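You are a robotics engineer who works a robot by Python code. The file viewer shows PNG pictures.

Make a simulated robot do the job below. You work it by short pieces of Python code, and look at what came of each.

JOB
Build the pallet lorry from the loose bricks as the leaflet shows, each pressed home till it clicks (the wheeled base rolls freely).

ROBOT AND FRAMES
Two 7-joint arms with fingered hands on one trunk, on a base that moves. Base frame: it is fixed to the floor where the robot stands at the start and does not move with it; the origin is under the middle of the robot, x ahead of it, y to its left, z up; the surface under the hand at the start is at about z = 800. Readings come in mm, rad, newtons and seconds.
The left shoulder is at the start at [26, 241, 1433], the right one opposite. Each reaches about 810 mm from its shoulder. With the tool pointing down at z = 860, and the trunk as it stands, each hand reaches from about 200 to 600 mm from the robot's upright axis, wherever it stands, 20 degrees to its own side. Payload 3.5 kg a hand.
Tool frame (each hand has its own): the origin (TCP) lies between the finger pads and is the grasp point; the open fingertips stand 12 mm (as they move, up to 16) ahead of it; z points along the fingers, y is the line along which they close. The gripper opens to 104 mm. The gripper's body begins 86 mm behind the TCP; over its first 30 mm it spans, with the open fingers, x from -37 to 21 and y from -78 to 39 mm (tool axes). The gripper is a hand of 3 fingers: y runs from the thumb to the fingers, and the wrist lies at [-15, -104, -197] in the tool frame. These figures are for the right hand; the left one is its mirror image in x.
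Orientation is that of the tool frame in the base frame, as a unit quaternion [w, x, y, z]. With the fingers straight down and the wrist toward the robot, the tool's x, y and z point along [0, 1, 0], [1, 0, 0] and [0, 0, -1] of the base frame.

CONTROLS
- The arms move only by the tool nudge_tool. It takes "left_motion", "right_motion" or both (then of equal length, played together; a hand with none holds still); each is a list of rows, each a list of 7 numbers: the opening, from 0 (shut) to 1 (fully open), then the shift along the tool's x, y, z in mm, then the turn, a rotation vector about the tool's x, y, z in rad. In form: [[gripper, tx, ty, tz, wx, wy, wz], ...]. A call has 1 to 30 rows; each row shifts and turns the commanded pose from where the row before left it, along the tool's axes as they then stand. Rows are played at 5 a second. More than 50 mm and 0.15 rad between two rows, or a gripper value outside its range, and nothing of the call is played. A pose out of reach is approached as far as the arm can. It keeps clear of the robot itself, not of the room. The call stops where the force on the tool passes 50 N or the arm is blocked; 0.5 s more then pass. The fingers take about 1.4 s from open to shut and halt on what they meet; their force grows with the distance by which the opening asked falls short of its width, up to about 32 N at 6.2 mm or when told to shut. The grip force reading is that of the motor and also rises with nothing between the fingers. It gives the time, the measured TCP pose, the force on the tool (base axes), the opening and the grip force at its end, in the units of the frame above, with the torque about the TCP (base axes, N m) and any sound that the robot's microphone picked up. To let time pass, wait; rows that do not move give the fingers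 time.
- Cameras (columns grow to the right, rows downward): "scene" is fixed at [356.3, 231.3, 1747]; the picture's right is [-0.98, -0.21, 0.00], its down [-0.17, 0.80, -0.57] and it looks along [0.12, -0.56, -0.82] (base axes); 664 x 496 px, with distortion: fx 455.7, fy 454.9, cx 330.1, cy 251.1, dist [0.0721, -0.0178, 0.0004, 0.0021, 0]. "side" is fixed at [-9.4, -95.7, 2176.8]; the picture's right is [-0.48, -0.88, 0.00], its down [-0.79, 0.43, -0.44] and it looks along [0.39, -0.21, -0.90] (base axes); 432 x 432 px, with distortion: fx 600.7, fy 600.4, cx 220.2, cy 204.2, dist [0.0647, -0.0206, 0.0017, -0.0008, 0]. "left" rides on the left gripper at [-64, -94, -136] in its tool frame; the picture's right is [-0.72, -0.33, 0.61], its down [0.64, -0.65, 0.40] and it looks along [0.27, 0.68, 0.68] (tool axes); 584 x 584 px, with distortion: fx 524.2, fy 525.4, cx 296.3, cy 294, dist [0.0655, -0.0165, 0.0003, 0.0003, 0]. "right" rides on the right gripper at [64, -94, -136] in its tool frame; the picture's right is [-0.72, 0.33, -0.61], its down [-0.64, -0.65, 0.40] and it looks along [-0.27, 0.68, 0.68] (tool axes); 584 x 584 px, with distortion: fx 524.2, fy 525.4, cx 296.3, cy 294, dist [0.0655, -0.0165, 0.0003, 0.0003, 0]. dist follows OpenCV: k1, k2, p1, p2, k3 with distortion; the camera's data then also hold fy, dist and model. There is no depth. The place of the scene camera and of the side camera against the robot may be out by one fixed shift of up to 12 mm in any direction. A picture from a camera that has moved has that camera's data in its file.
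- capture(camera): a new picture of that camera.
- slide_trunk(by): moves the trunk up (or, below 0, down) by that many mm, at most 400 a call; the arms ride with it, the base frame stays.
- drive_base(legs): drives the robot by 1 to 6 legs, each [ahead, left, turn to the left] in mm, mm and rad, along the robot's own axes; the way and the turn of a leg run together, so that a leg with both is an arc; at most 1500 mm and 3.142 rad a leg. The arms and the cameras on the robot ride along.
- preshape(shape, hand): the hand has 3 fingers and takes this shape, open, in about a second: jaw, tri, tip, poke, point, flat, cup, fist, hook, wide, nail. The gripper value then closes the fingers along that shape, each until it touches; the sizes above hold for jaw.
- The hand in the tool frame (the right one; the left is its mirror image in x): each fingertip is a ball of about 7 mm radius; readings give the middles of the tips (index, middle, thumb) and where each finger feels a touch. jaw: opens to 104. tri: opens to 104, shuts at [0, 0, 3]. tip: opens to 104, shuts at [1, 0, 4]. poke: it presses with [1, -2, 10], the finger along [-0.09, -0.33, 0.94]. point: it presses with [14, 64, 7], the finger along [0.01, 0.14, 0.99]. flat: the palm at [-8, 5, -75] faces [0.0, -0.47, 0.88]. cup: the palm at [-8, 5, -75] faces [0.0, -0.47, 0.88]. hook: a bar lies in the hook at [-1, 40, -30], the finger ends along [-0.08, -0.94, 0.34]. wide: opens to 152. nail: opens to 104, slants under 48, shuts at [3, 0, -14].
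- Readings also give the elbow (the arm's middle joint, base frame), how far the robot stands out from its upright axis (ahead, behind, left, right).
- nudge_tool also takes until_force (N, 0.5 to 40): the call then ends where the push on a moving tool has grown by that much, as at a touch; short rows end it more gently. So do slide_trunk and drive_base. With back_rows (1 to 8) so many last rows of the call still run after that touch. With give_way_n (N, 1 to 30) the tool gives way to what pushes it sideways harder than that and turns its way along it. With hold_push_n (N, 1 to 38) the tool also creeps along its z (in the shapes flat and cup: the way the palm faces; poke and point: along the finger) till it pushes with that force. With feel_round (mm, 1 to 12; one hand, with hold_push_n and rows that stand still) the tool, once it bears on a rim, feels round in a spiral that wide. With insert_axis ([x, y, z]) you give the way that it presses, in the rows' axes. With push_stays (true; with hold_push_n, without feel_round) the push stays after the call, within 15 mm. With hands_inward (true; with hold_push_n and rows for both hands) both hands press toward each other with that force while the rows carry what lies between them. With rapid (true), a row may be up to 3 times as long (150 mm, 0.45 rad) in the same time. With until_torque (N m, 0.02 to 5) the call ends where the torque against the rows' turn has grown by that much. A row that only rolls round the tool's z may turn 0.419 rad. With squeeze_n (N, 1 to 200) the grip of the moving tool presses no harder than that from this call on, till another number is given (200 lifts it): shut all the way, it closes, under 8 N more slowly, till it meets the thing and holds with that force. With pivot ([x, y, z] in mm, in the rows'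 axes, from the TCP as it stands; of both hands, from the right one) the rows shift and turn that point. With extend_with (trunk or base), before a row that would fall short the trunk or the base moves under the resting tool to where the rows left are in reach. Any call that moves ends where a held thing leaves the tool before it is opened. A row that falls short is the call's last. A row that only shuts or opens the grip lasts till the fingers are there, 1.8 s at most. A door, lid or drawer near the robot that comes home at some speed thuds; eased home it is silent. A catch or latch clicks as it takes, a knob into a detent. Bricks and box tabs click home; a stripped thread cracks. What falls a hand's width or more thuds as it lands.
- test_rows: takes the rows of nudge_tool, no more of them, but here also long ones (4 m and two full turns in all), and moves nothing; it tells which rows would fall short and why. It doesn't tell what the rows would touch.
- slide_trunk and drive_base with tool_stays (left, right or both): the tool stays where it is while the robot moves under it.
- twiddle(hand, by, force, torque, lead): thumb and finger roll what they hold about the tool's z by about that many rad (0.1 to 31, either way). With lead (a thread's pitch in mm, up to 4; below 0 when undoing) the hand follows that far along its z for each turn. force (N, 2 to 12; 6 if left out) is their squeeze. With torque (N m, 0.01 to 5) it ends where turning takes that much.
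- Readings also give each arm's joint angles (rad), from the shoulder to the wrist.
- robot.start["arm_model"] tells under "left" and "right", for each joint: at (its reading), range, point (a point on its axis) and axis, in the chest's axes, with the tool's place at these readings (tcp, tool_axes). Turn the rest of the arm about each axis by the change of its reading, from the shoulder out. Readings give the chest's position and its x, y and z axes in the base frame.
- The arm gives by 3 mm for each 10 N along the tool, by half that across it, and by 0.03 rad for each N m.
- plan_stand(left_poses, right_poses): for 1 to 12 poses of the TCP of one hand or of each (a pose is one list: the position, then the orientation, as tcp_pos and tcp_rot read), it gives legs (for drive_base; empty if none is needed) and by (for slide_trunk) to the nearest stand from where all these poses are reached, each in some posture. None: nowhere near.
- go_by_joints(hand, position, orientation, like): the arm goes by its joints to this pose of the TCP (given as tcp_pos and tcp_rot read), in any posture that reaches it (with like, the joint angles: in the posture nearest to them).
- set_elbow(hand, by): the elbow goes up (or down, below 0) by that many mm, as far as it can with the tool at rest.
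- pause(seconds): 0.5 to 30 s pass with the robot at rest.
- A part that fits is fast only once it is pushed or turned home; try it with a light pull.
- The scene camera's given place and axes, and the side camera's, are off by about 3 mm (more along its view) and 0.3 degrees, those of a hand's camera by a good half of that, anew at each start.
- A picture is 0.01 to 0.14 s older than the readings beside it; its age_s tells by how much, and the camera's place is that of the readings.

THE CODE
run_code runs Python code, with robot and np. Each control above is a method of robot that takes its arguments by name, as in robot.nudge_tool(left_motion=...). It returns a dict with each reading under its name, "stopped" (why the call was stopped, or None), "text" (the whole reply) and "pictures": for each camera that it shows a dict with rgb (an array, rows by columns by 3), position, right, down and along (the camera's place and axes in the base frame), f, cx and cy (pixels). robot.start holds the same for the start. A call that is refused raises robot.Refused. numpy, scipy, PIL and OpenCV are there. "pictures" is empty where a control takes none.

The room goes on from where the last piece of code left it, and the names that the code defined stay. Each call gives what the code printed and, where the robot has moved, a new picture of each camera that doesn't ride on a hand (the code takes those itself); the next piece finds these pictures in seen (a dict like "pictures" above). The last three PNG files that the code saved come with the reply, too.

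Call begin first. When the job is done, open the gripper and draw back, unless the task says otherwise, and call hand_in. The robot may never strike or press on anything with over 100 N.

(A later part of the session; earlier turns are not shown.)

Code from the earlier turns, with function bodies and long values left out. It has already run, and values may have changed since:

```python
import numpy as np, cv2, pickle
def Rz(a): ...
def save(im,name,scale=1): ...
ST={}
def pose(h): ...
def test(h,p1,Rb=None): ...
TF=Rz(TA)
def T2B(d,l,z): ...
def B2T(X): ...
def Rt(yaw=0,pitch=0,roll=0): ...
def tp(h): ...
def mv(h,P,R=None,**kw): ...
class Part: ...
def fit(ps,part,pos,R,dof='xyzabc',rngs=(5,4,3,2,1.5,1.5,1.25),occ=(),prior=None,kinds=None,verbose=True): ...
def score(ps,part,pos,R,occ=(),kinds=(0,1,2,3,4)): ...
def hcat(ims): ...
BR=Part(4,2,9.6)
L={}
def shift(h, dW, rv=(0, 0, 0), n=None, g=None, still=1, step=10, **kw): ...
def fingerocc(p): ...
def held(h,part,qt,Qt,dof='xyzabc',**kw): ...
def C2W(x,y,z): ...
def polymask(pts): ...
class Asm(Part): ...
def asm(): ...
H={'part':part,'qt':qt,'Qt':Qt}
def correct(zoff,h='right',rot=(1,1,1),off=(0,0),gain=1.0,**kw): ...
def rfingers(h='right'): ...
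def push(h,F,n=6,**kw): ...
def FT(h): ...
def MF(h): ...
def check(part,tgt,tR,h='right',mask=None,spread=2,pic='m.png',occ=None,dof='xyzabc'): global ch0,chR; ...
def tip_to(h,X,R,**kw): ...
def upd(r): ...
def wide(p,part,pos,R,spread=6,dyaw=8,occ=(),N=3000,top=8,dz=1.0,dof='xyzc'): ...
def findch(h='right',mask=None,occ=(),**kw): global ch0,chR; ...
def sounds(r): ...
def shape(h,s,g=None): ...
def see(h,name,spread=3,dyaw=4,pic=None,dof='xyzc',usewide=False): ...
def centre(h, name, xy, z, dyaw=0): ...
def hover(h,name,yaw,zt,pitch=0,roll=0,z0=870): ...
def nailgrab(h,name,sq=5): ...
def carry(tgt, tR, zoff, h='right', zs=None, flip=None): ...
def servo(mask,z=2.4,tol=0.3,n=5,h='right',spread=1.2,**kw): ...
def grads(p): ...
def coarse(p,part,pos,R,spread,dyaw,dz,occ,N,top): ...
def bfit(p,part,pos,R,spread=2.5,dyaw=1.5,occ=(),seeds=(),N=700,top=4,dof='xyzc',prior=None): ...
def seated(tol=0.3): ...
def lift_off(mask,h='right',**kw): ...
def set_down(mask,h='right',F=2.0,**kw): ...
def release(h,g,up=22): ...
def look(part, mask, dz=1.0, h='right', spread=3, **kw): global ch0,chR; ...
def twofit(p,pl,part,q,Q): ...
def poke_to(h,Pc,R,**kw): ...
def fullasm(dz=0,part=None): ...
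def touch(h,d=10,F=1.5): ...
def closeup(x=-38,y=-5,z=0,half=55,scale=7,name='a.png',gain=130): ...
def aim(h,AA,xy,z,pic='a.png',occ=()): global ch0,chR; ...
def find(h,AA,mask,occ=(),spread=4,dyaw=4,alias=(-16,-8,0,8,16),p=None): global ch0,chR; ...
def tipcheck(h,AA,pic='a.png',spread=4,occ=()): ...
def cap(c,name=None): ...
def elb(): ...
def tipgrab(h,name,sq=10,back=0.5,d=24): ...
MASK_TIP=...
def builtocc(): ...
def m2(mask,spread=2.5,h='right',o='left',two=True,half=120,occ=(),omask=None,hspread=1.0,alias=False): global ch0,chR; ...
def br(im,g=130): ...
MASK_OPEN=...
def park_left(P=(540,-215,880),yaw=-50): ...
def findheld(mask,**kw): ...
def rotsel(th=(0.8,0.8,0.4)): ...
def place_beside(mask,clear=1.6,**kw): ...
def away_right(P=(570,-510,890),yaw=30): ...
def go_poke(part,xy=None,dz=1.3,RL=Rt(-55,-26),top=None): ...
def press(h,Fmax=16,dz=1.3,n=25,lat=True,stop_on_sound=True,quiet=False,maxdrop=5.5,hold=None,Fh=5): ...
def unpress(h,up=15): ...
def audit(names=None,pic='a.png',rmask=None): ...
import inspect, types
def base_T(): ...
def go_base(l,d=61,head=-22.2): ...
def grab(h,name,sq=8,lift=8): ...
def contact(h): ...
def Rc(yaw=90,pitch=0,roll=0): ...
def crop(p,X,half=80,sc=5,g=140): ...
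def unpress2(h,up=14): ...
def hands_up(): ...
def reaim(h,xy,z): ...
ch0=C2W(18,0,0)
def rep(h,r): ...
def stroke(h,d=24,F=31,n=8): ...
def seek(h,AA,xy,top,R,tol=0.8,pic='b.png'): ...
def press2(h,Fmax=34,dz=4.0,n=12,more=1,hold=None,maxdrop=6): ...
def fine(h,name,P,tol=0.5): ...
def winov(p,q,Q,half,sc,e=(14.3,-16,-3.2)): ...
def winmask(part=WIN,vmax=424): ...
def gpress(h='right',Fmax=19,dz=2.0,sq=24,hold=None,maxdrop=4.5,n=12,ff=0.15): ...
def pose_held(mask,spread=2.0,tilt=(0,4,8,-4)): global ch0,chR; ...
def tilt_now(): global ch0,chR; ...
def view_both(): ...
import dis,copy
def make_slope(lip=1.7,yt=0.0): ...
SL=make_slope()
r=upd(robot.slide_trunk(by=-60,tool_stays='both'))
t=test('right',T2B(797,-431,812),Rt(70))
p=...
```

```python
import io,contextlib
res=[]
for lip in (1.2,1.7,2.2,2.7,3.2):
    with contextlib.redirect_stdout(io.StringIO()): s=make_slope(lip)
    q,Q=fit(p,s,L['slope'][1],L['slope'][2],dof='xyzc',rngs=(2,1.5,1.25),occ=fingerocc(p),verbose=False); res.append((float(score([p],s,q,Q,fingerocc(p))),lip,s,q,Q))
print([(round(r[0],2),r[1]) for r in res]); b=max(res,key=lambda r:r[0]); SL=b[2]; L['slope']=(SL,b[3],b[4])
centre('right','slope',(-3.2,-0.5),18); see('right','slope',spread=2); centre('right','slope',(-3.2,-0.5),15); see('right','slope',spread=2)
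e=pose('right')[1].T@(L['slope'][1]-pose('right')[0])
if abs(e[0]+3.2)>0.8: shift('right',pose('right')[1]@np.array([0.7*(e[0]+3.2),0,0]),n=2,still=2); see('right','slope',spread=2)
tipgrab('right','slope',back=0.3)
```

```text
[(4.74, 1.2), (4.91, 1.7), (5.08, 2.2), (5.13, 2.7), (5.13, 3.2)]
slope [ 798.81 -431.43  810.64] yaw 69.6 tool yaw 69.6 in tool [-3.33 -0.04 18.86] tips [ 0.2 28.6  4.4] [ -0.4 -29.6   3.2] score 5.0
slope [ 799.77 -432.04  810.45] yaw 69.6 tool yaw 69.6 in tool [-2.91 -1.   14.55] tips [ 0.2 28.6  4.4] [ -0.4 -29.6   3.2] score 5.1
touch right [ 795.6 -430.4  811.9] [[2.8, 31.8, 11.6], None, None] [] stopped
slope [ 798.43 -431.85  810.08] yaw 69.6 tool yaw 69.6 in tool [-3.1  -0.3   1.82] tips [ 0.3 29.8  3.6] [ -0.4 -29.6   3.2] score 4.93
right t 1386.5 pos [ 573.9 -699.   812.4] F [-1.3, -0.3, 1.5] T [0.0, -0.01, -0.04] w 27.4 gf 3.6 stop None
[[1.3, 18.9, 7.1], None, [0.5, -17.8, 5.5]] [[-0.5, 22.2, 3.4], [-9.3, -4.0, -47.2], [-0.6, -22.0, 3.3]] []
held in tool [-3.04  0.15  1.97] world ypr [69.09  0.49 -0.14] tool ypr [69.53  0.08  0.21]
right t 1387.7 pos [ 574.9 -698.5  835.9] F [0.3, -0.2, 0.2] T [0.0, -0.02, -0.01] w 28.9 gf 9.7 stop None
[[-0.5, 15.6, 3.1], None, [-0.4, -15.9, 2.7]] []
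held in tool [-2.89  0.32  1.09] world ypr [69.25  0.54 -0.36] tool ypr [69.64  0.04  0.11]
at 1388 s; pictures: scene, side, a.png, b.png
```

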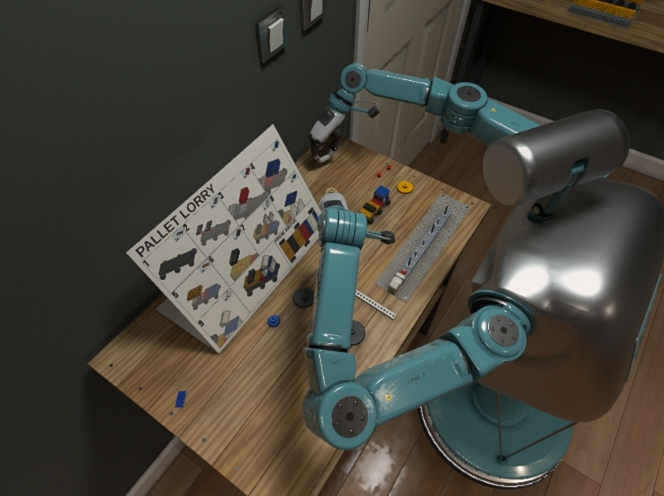

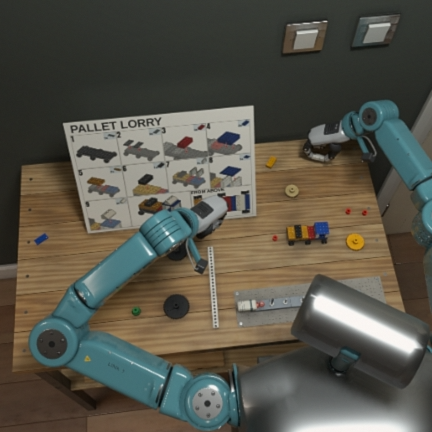

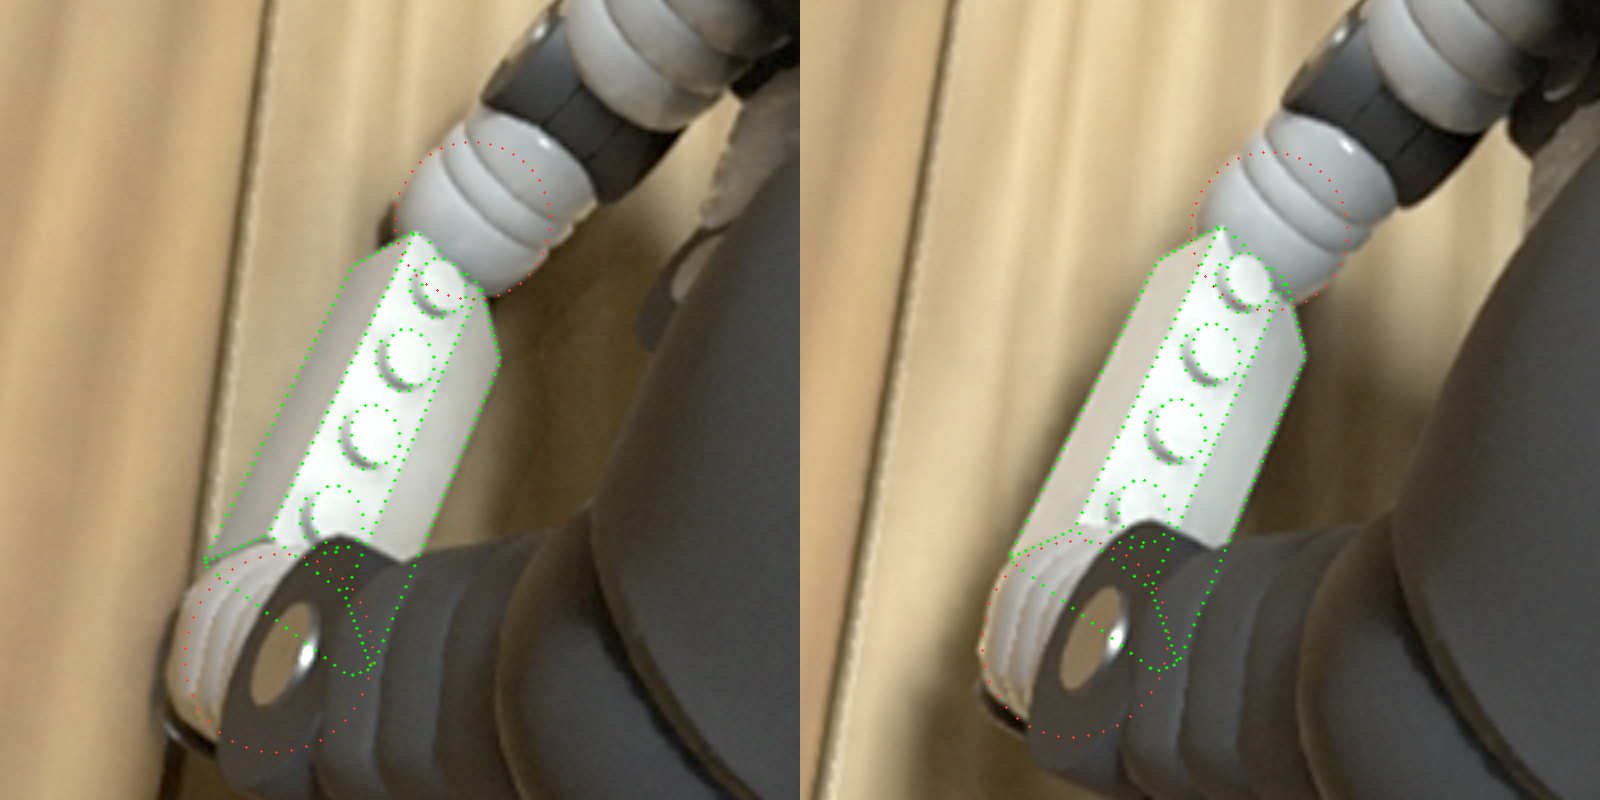

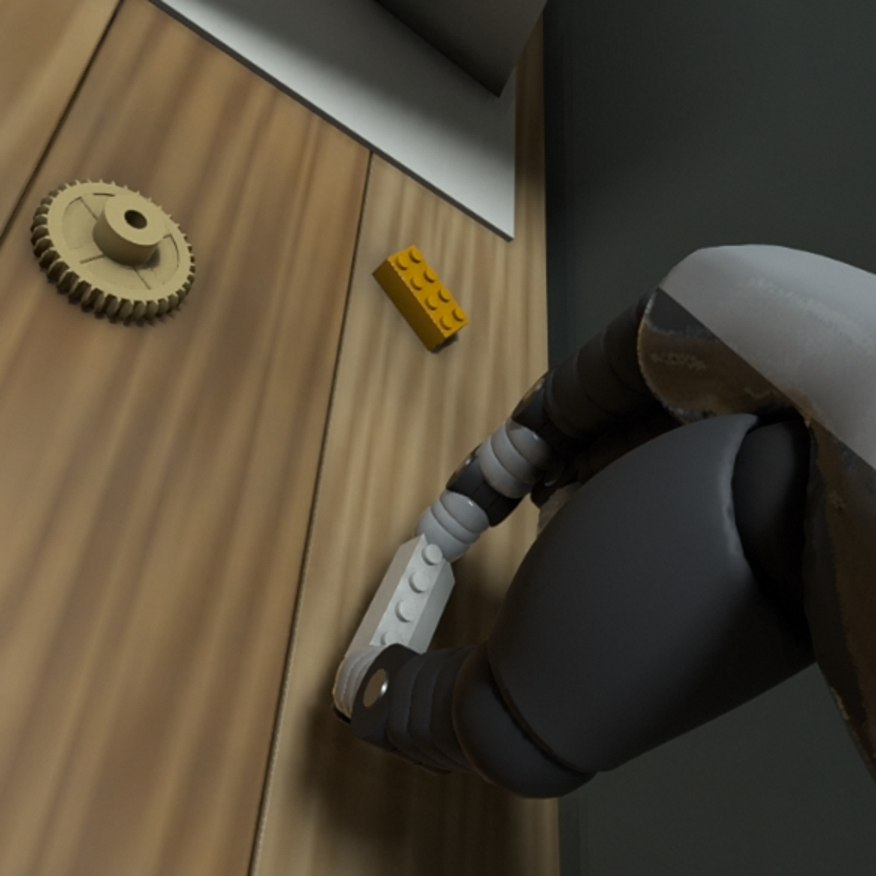

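```python
mv('right',(780,-435,900),None,step=15,quiet=True); mv('right',(660,-450,915),Rt(40),step=25,astep=0.1,quiet=True)
r=upd(robot.slide_trunk(by=60,tool_stays='both')); print(r['stopped'],B2T(ST['chest position']),tp('left'),tp('right')); elb(); print(ST['right_touch'])
p,q,Q,qt,Qt=held('right',SL,H['qt'],H['Qt'],verbose=False); H.update(qt=qt,Qt=Qt)
tgt=np.array([32,0,41.6]); tR=Rz(90); M=MASK_TIP
carry(tgt,tR,10,zs=900); elb()
mv('left',(545,-262,905),Rt(-50,-12),quiet=True); H.pop('lrel',None)
findheld(M); m2(M,hspread=1.0)
```

```text
None [ 159.19 -327.1  1055.2 ] [ 571.38 -141.39  974.8 ] [ 661.17 -449.29  913.9 ]
elbows [ 321.93  178.47 1077.3 ] [ 409.39 -742.24 1137.8 ]
[[0.9, 15.9, 2.9], None, [0.4, -15.8, 2.9]]
held in tool [-3.34  0.78  1.63] world ypr [39.49  0.04 -0.33] tool ypr [39.86 -0.25  0.04]
hand ypr [-1.9  -0.29  0.37]
right t 1396.2 pos [ 398.1 -591.1  871. ] F [0.0, 0.4, 0.1] T [-0.02, -0.02, 0.0] w 28.9 gf 10.0 stop None
elbows [ 319.06  183.13 1078.6 ] [ 439.54 -662.32 1171.3 ]
  find [(-16, 2.87), (-8, 2.71), (0, 4.07), (8, 2.76), (16, 2.98)]
chassis T [ 592.59 -367.39  816.89] ypr [-92.24   0.     0.  ]
ERR [ 0.18  0.46 11.16] rot [-0.35  0.85 -0.36] | in tool [-3.23  0.51  1.34] | chassis [ 592.58 -367.39  816.88] -92.25 sc 4.4 4.3
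ERR2 [ 0.29  0.6  10.95] rot [ 0.05  1.13 -0.31] off [0.05 0.2  1.11] sc 3.7 4.4
at 1398 s; pictures: scene, side, m.png
```

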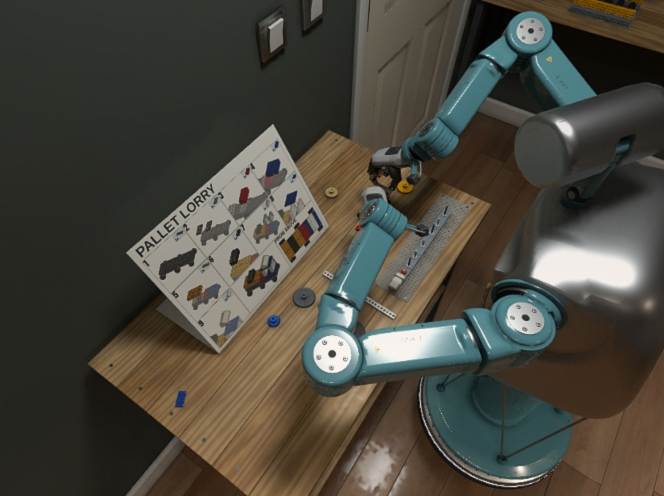

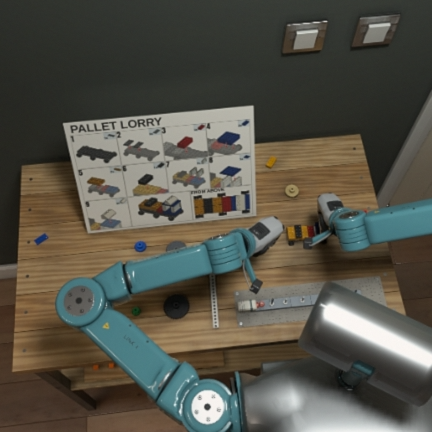

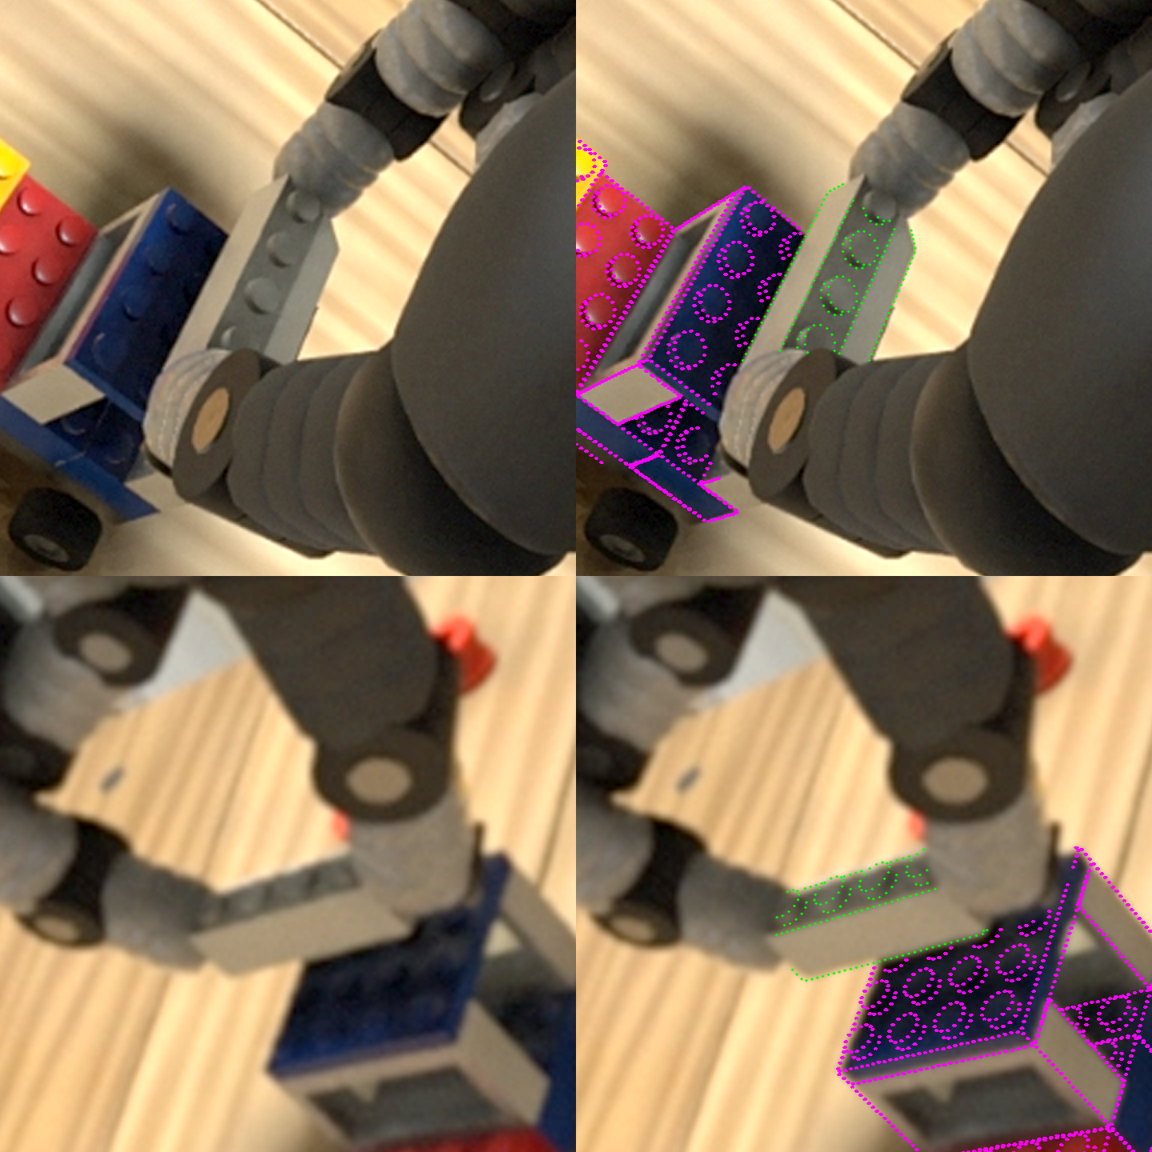

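```python
correct(4.5,rot=rotsel((0.7,0.7,0.4))); m2(M,hspread=0.7)
for i in range(4):
    rot=rotsel((0.8,0.9,0.5)); correct(2.8,gain=0.6,rot=rot); m2(M,hspread=0.7)
    if np.abs(H['e'][:2]).max()<0.45: break
H['rv'][:]=0; H['e'][:2]*=0.3; H['e'][2]-=0.3
set_down(M,F=2.2,hspread=0.7); print(MF('right'),'seated',seated(0.35))
```

```text
ERR [0.31 0.41 3.49] rot [-0.63 -0.27 -0.29] | in tool [-3.28  0.58  1.4 ] | chassis [ 593.19 -366.62  816.54] -92.31 sc 4.2 4.1
ERR2 [0.46 0.59 3.2 ] rot [-0.51  0.22 -0.32] off [-1.13 -0.48  1.61] sc 3.7 4.4
ERR [0.26 0.42 3.76] rot [-0.81 -0.28 -0.39] | in tool [-3.27  0.55  1.37] | chassis [ 593.15 -366.65  816.59] -92.3 sc 4.3 4.2
ERR2 [0.48 0.71 3.3 ] rot [-0.6   0.21 -0.38] off [-0.99 -0.26  1.37] sc 3.8 4.5
ERR [-0.53 -0.12  2.79] rot [-0.68 -0.25 -0.32] | in tool [-3.28  0.56  1.39] | chassis [ 593.17 -367.57  815.64] -92.3 sc 4.2 4.1
ERR2 [-0.42  0.03  2.56] rot [-0.52  0.08 -0.3 ] off [-0.7   0.65  2.27] sc 3.7 3.9
down [-0.3  -0.04  1.29] []
down [0.16 0.34 2.24] []
ERR [-0.71  0.07  1.33] rot [-0.53 -0.64 -0.28] | in tool [-3.37  0.69  1.1 ] | chassis [ 592.31 -366.96  816.1 ] -92.31 sc 4.1 4.1
ERR2 [-0.77 -0.06  1.49] rot [-0.54 -0.54 -0.35] off [-0.29 -0.41  1.91] sc 3.8 3.9
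[0.16 0.34 2.24] seated False
at 1402 s; pictures: scene, side, m.png
```

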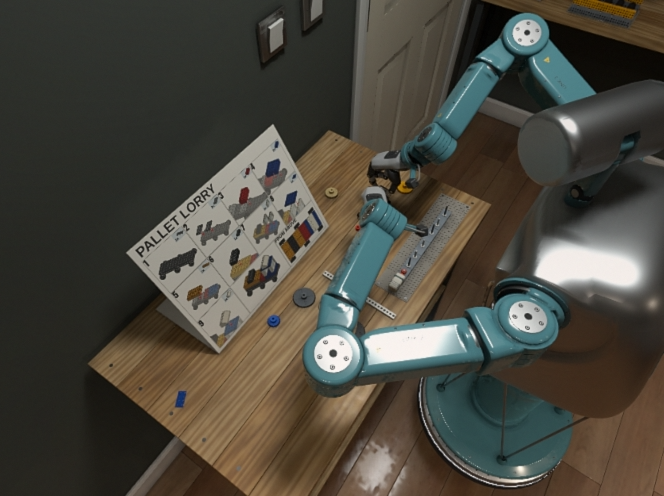

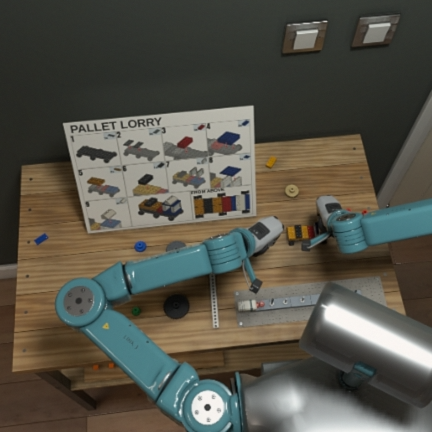

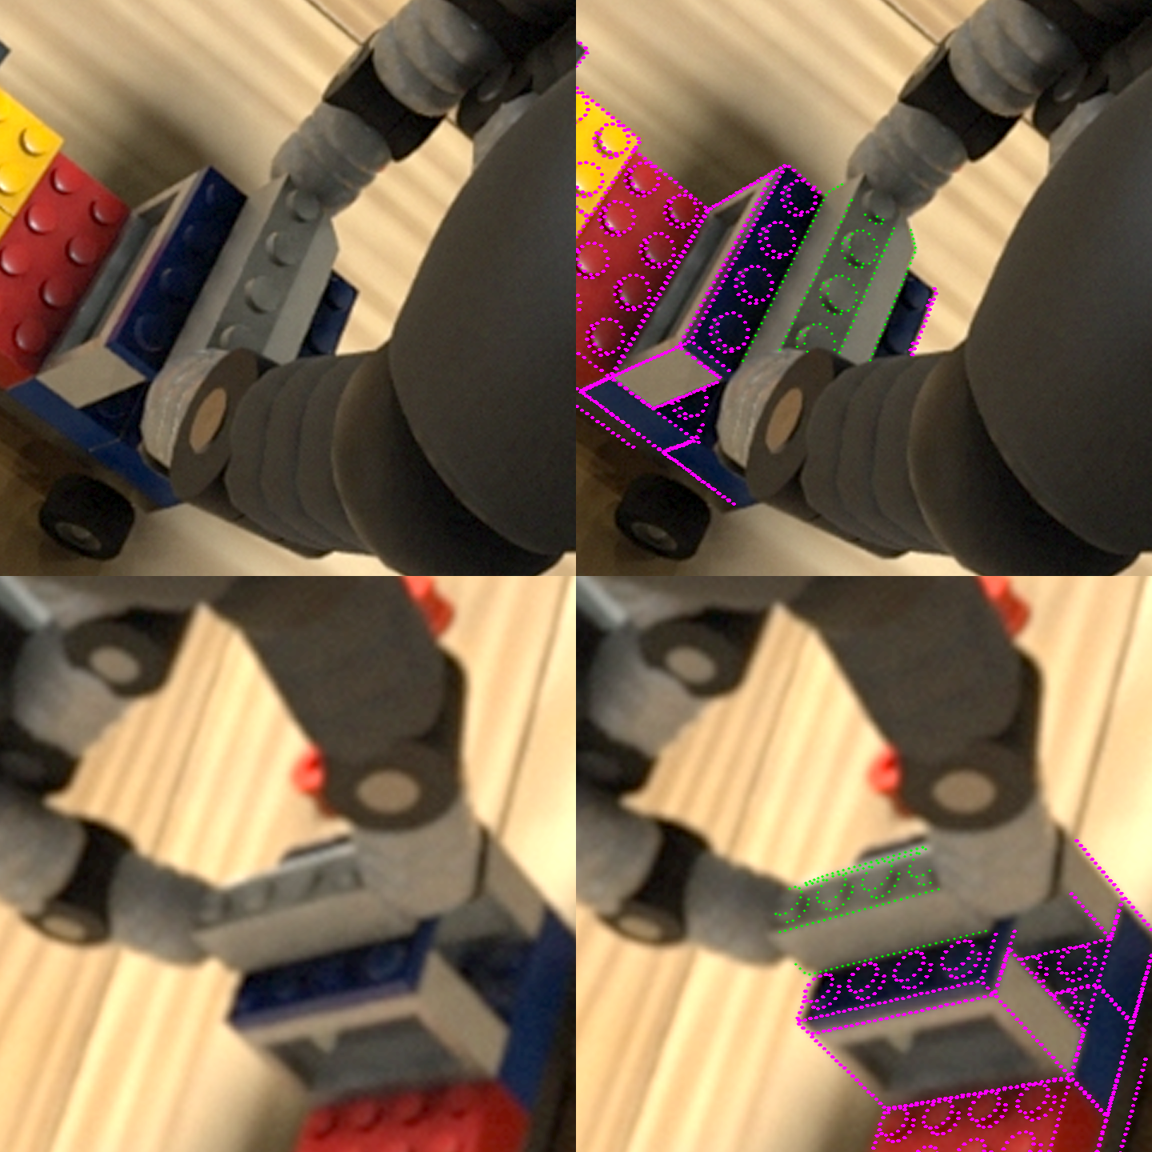

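```python
for k in range(3):
    lift_off(M,hspread=0.7)
    for i in range(4):
        if np.abs(H['e'][:2]).max()<0.3 and H['e'][2]>1.9: break
        H['rv'][:]=0; correct(2.6,gain=0.6); m2(M,hspread=0.7)
    H['rv'][:]=0; H['e'][:2]*=0.0; H['e'][2]-=0.2
    set_down(M,F=2.4,hspread=0.7); print(MF('right'),'seated',seated(0.4))
    if seated(0.4): break
```

```text
lift [-0.23  0.34 -0.23]
ERR [-0.84 -0.43  2.15] rot [-0.57 -0.41 -0.37] | in tool [-3.23  0.43  1.23] | chassis [ 592.4  -368.98  816.44] -92.31 sc 4.2 4.2
ERR2 [-0.73 -0.28  1.92] rot [-0.45 -0.28 -0.37] off [0.38 1.46 1.63] sc 3.6 3.8
ERR [-0.85 -0.41  3.1 ] rot [-0.61 -0.35 -0.35] | in tool [-3.22  0.41  1.22] | chassis [ 594.51 -367.34  817.02] -92.32 sc 4.2 4.2
ERR2 [-0.67 -0.18  2.74] rot [-0.37  0.07 -0.33] off [-2.15  0.7   0.98] sc 3.7 4.0
ERR [-0.04  0.18  3.16] rot [-0.61 -0.16 -0.27] | in tool [-3.22  0.4   1.2 ] | chassis [ 593.23 -368.11  817.55] -92.4 sc 4.3 4.2
ERR2 [0.11 0.38 2.85] rot [-0.53  0.29 -0.28] off [-0.68  0.99  0.49] sc 3.8 4.3
ERR [0.04 0.27 3.12] rot [-0.72 -0.21 -0.34] | in tool [-3.19  0.37  1.16] | chassis [ 593.14 -368.09  817.64] -92.39 sc 4.3 4.3
ERR2 [0.2  0.48 2.8 ] rot [-0.61  0.23 -0.34] off [-0.59  0.83  0.34] sc 3.7 4.2
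ERR [0.04 0.24 3.09] rot [-0.66 -0.17 -0.32] | in tool [-3.19  0.37  1.16] | chassis [ 593.14 -368.    817.56] -92.37 sc 4.3 4.3
ERR2 [0.22 0.49 2.72] rot [-0.53  0.21 -0.3 ] off [-0.64  0.81  0.48] sc 3.7 4.2
down [-0.78  0.14  2.44] []
ERR [ 0.52 -0.64  1.23] rot [-0.15  0.01 -0.28] | in tool [-3.43  0.71  1.23] | chassis [ 593.77 -367.18  816.36] -92.33 sc 4.2 4.2
ERR2 [ 0.37 -0.87  1.55] rot [-0.45  0.02 -0.41] off [-1.28  0.76  1.59] sc 3.7 3.6
[-0.78  0.14  2.44] seated False
lift [-0.25 -0.04 -0.12]
ERR [ 0.4  -1.05  2.71] rot [-0.86 -0.58  0.59] | in tool [-3.43  0.41  0.97] | chassis [ 592.7  -367.13  816.55] -92.32 sc 4.3 4.3
ERR2 [ 0.62 -0.74  2.25] rot [-0.62 -0.23  0.63] off [-0.39  0.16  1.45] sc 3.7 3.9
ERR [-0.02  0.08  3.48] rot [-0.85 -0.57  0.54] | in tool [-3.58  0.64  1.31] | chassis [ 592.6  -366.24  817.44] -92.29 sc 4.2 4.1
ERR2 [0.23 0.41 2.98] rot [-0.71 -0.05  0.52] off [-0.66 -0.66  0.6 ] sc 3.7 4.4
ERR [-0.03  0.07  3.39] rot [-0.8  -0.36  0.7 ] | in tool [-3.56  0.59  1.25] | chassis [ 592.49 -366.17  817.57] -92.4 sc 4.2 4.1
ERR2 [0.12 0.25 3.09] rot [-0.69  0.11  0.65] off [-0.53 -0.83  0.38] sc 3.6 4.3
down [ 0.31 -0.02  2.09] []
ERR [-0.03  0.19  1.31] rot [-0.65 -0.58 -0.19] | in tool [-3.56  0.6   0.88] | chassis [ 593.58 -366.91  816.34] -91.68 sc 4.0 4.2
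ERR2 [-0.03  0.18  1.31] rot [-0.58 -0.49 -0.21] off [-1.74  0.76  1.76] sc 3.8 3.8
[ 0.31 -0.02  2.09] seated True
at 1410 s; pictures: scene, side, m.png
```

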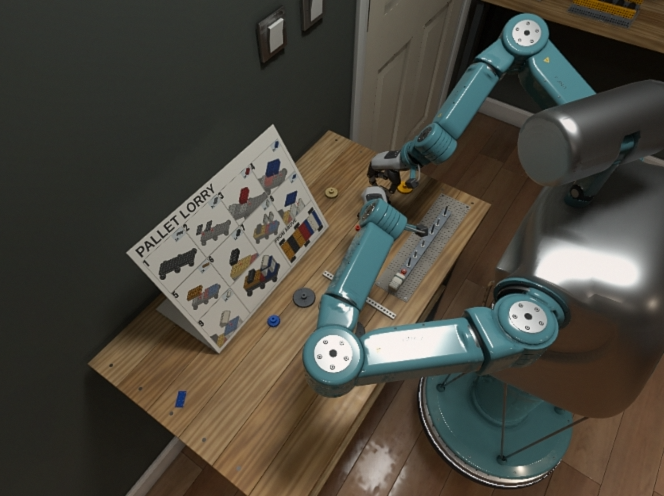

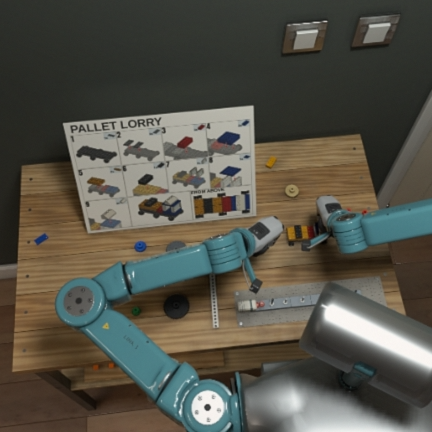

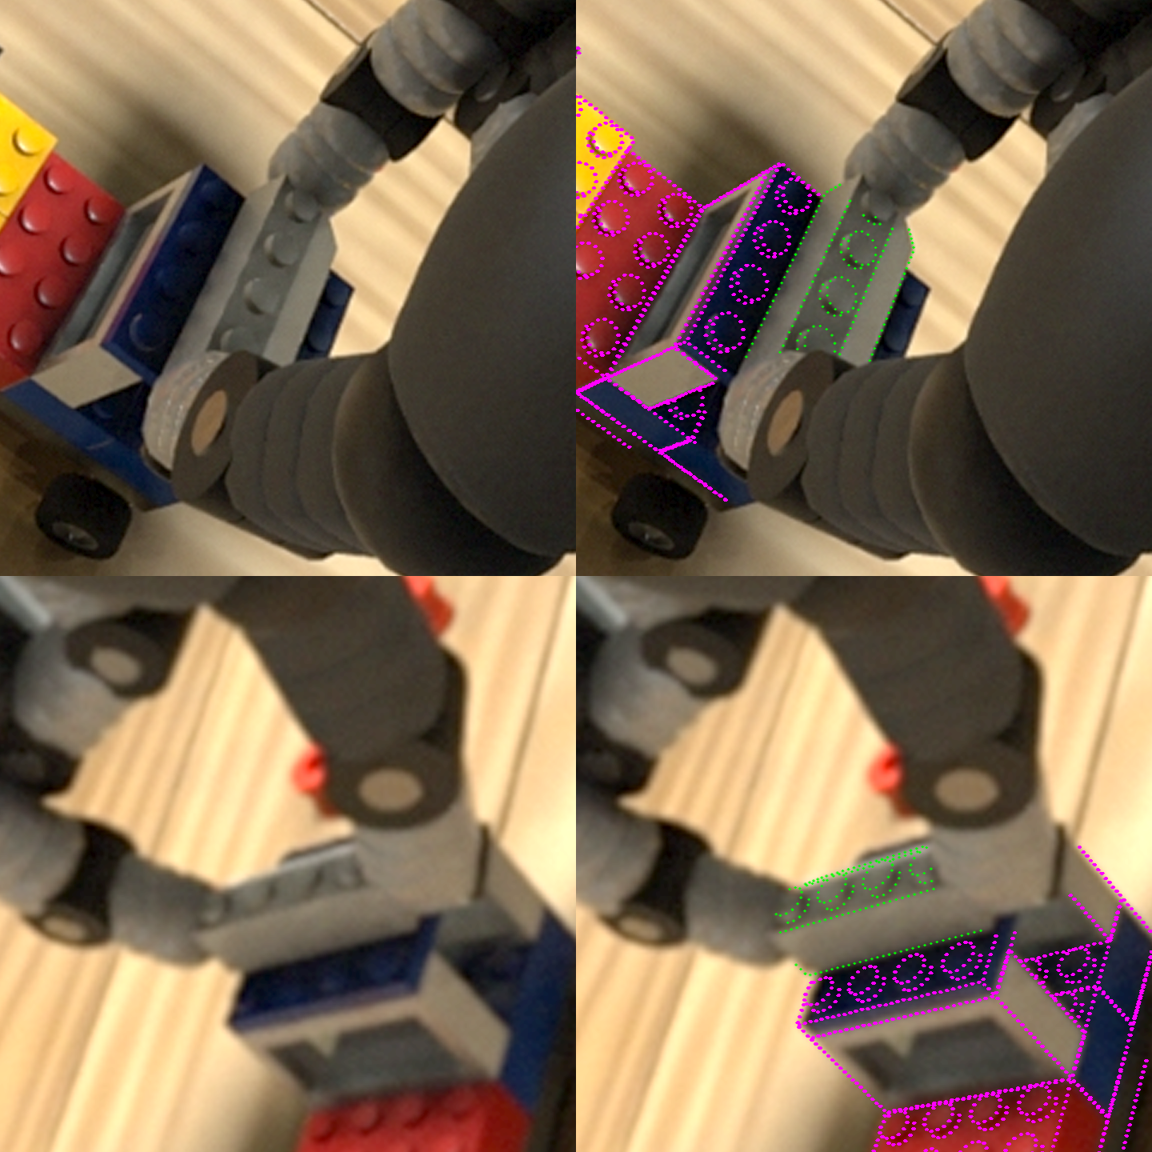

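```python
shift('right',[0,0,-0.8],n=2,still=3); print(MF('right'))
release('right',0.43,up=22)
look(SL,MASK_OPEN,dz=1.2); ok=seated(0.4); print('seated',ok)
if ok:
    shift('right',[0,0,15],step=10); away_right((560,-500,915),30); shape('right','poke'); mv('right',(570,-475,890),Rt(25,-12),quiet=True)
    seek('left',fullasm(1.3,SL),(28.6,-1.0),41.6+1.3,Rc(8,-30,-6),tol=0.6)
    tipcheck('left',fullasm(1.3,SL),pic=None); contact('left')
    pr=cap('right'); pl=cap('left'); save(hcat([crop(pr,C2W(30,0,42),60,6),crop(pl,C2W(30,0,42),72,5)]),'a.png')
```

```text
[-0.24  0.09  4.16]
eased [ 0.32 -0.23  1.4 ]
[] None
[]
ERR [-0.01  0.18  1.31] rot [-0.83 -0.39 -0.17] | in tool [-2.78  1.1  22.97] | chassis [ 592.42 -365.22  816.76] -91.85 sc 3.9 4.1
ERR2 [0.09 0.3  1.04] rot [-0.9  -0.57 -0.22] off [-1.12 -1.23  1.2 ] sc 3.7 3.8
seated True
elbows [447.88  27.57 964.7 ] [ 352.01 -803.56 1127.4 ]
  find [(-16, 2.89), (-8, 3.07), (0, 4.47), (8, 4.47), (16, 2.97)]
chassis T [ 593.76 -367.27  817.7 ] ypr [-92.14   0.     0.  ]
left tip in chassis [27.71 -1.81 59.23] reading [27.92 -2.28 59.38]
touch left [ 593.69 -393.23  869.2 ] [[-1.9, -4.1, 6.7], None, None] [] stopped
left tip [27.78 -1.46 50.48] contact [26.04 -1.71 45.15]
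nominal tip [27.56 -0.99 50.33]
  find [(-16, 2.97), (-8, 3.03), (0, 4.28), (8, 3.29), (16, 2.59)]
chassis T [ 592.71 -365.55  818.67] ypr [-91.87   0.     0.  ]
left tip in chassis [29.24 -0.01 48.06] reading [29.45 -0.48 48.21]
left tip [29.45 -0.48 50.48] contact [27.71 -0.72 45.15]
at 1431 s; pictures: scene, side, m.png, b.png, a.png
```

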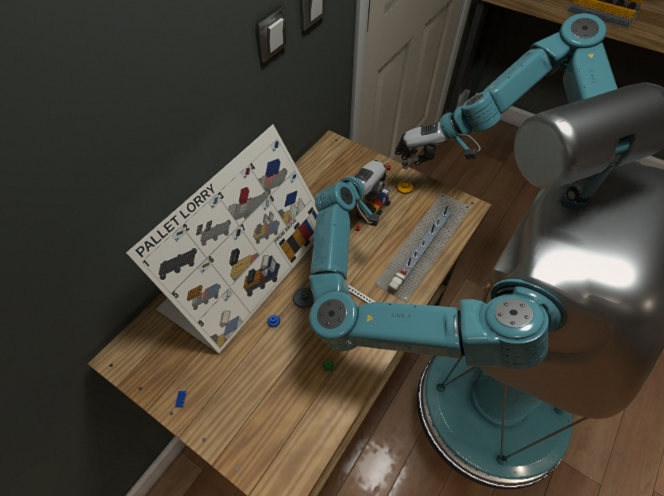

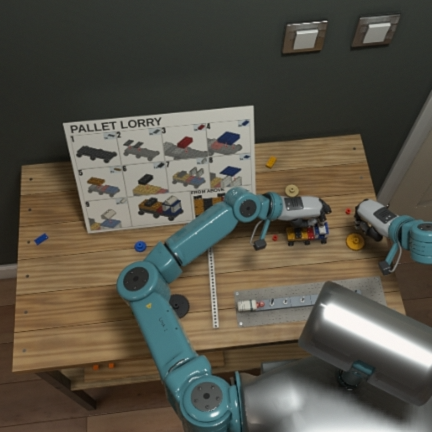

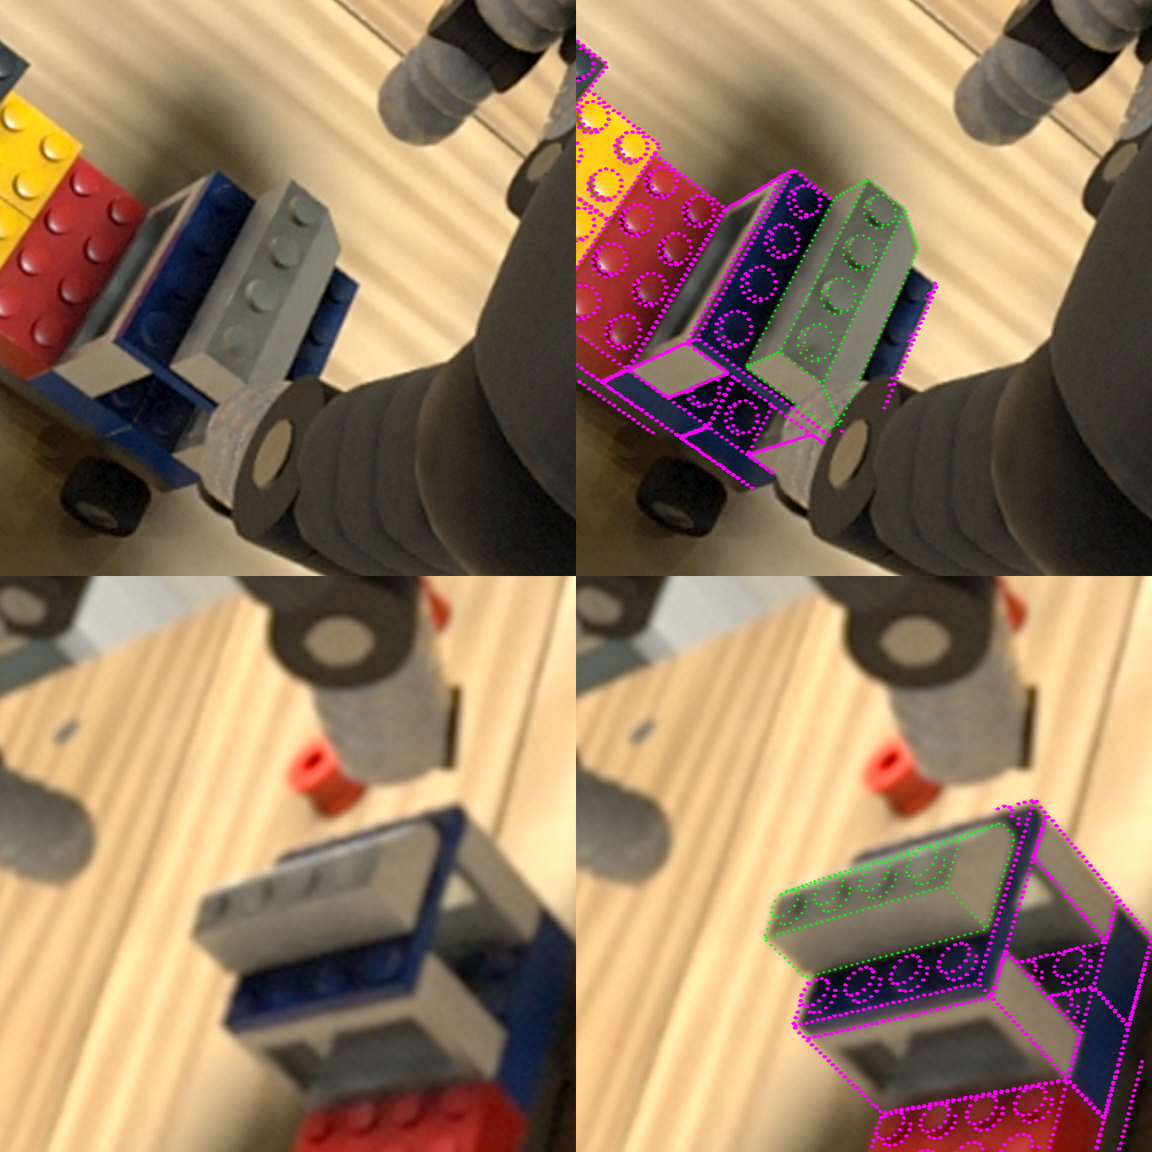

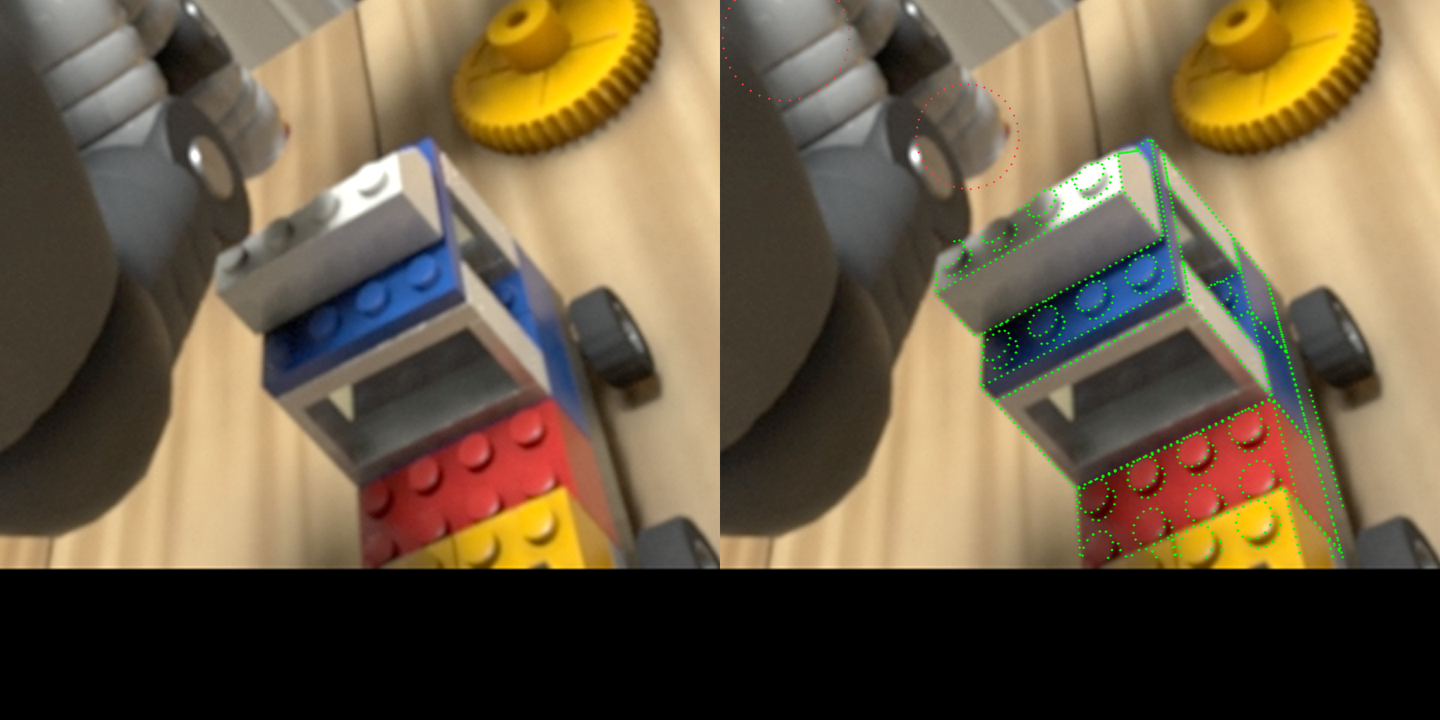

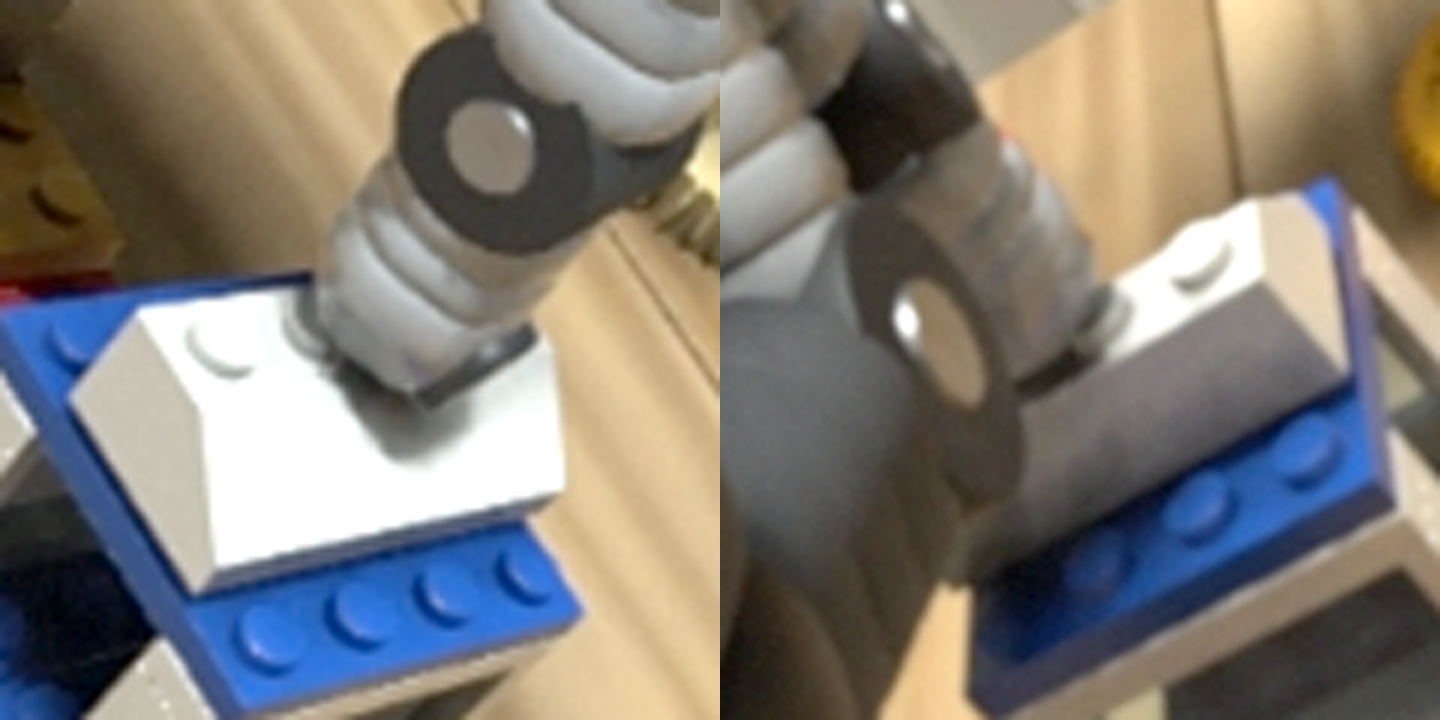

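```python
import inspect
print(ch0, tgt)
print(contact('left'))
```

```text
[ 410.65 -562.4   816.4 ] [32.   0.  41.6]
left tip [29.45 -0.48 50.48] contact [27.71 -0.72 45.15]
None
at 1431 s; pictures: none, as the robot has not moved
```

```python
hd=press2('left',39,dz=4.5)
print(hd)
p=cap('right'); pl=cap('left')
save(hcat([crop(p,C2W(np.array([28,0,40.])),110,3),crop(pl,C2W(np.array([28,0,40.])),110,3)]),'a.png')
```

```text
t 1432.2 F [0.16 0.73 4.88] tip [28.97  1.18 48.11] tool [-1.6, -1.0, 2.6] contact-tip [-2.93 -0.87 -3.35] []  
 t 1433.6 F [ 0.23 -0.38 -0.1 ] tip [28.55 -1.69 41.03] tool [-2.7, -1.6, 2.0] contact-tip None []  
SLIP?
[]
Traceback (most recent call last):
  File "code172", line 4, in <module>
    save(hcat([crop(p,C2W(np.array([28,0,40.])),110,3),crop(pl,C2W(np.array([28,0,40.])),110,3)]),'a.png')
                      ~~~^^^^^^^^^^^^^^^^^^^^^^
TypeError: C2W() missing 2 required positional arguments: 'y' and 'z'
at 1434 s; pictures: scene, side
```

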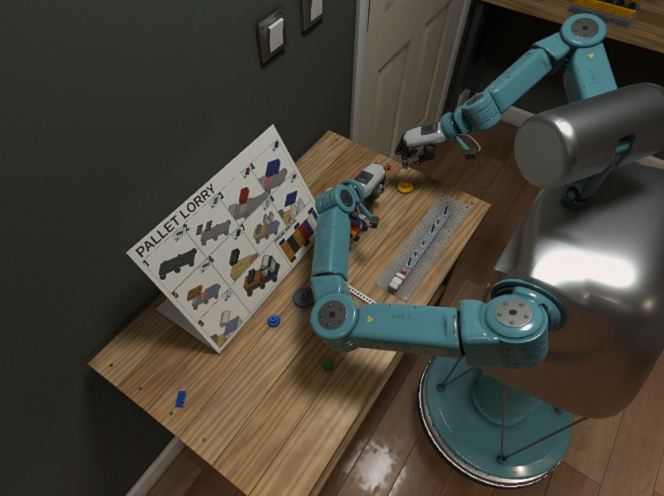

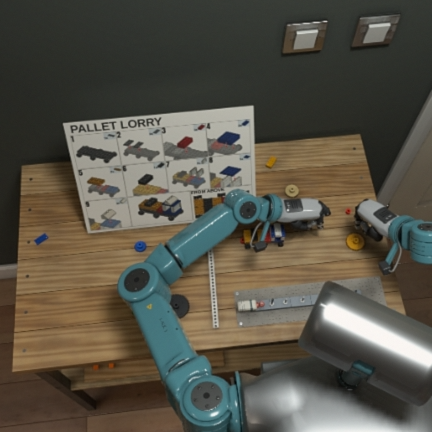

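```python
X=C2W(28,0,40.)
save(hcat([crop(p,X,130,3),crop(pl,X,130,3)]),'a.png')
save(hcat([p['rgb'],pl['rgb']]),'b.png')
```

```text
at 1434 s; pictures: a.png, b.png
```

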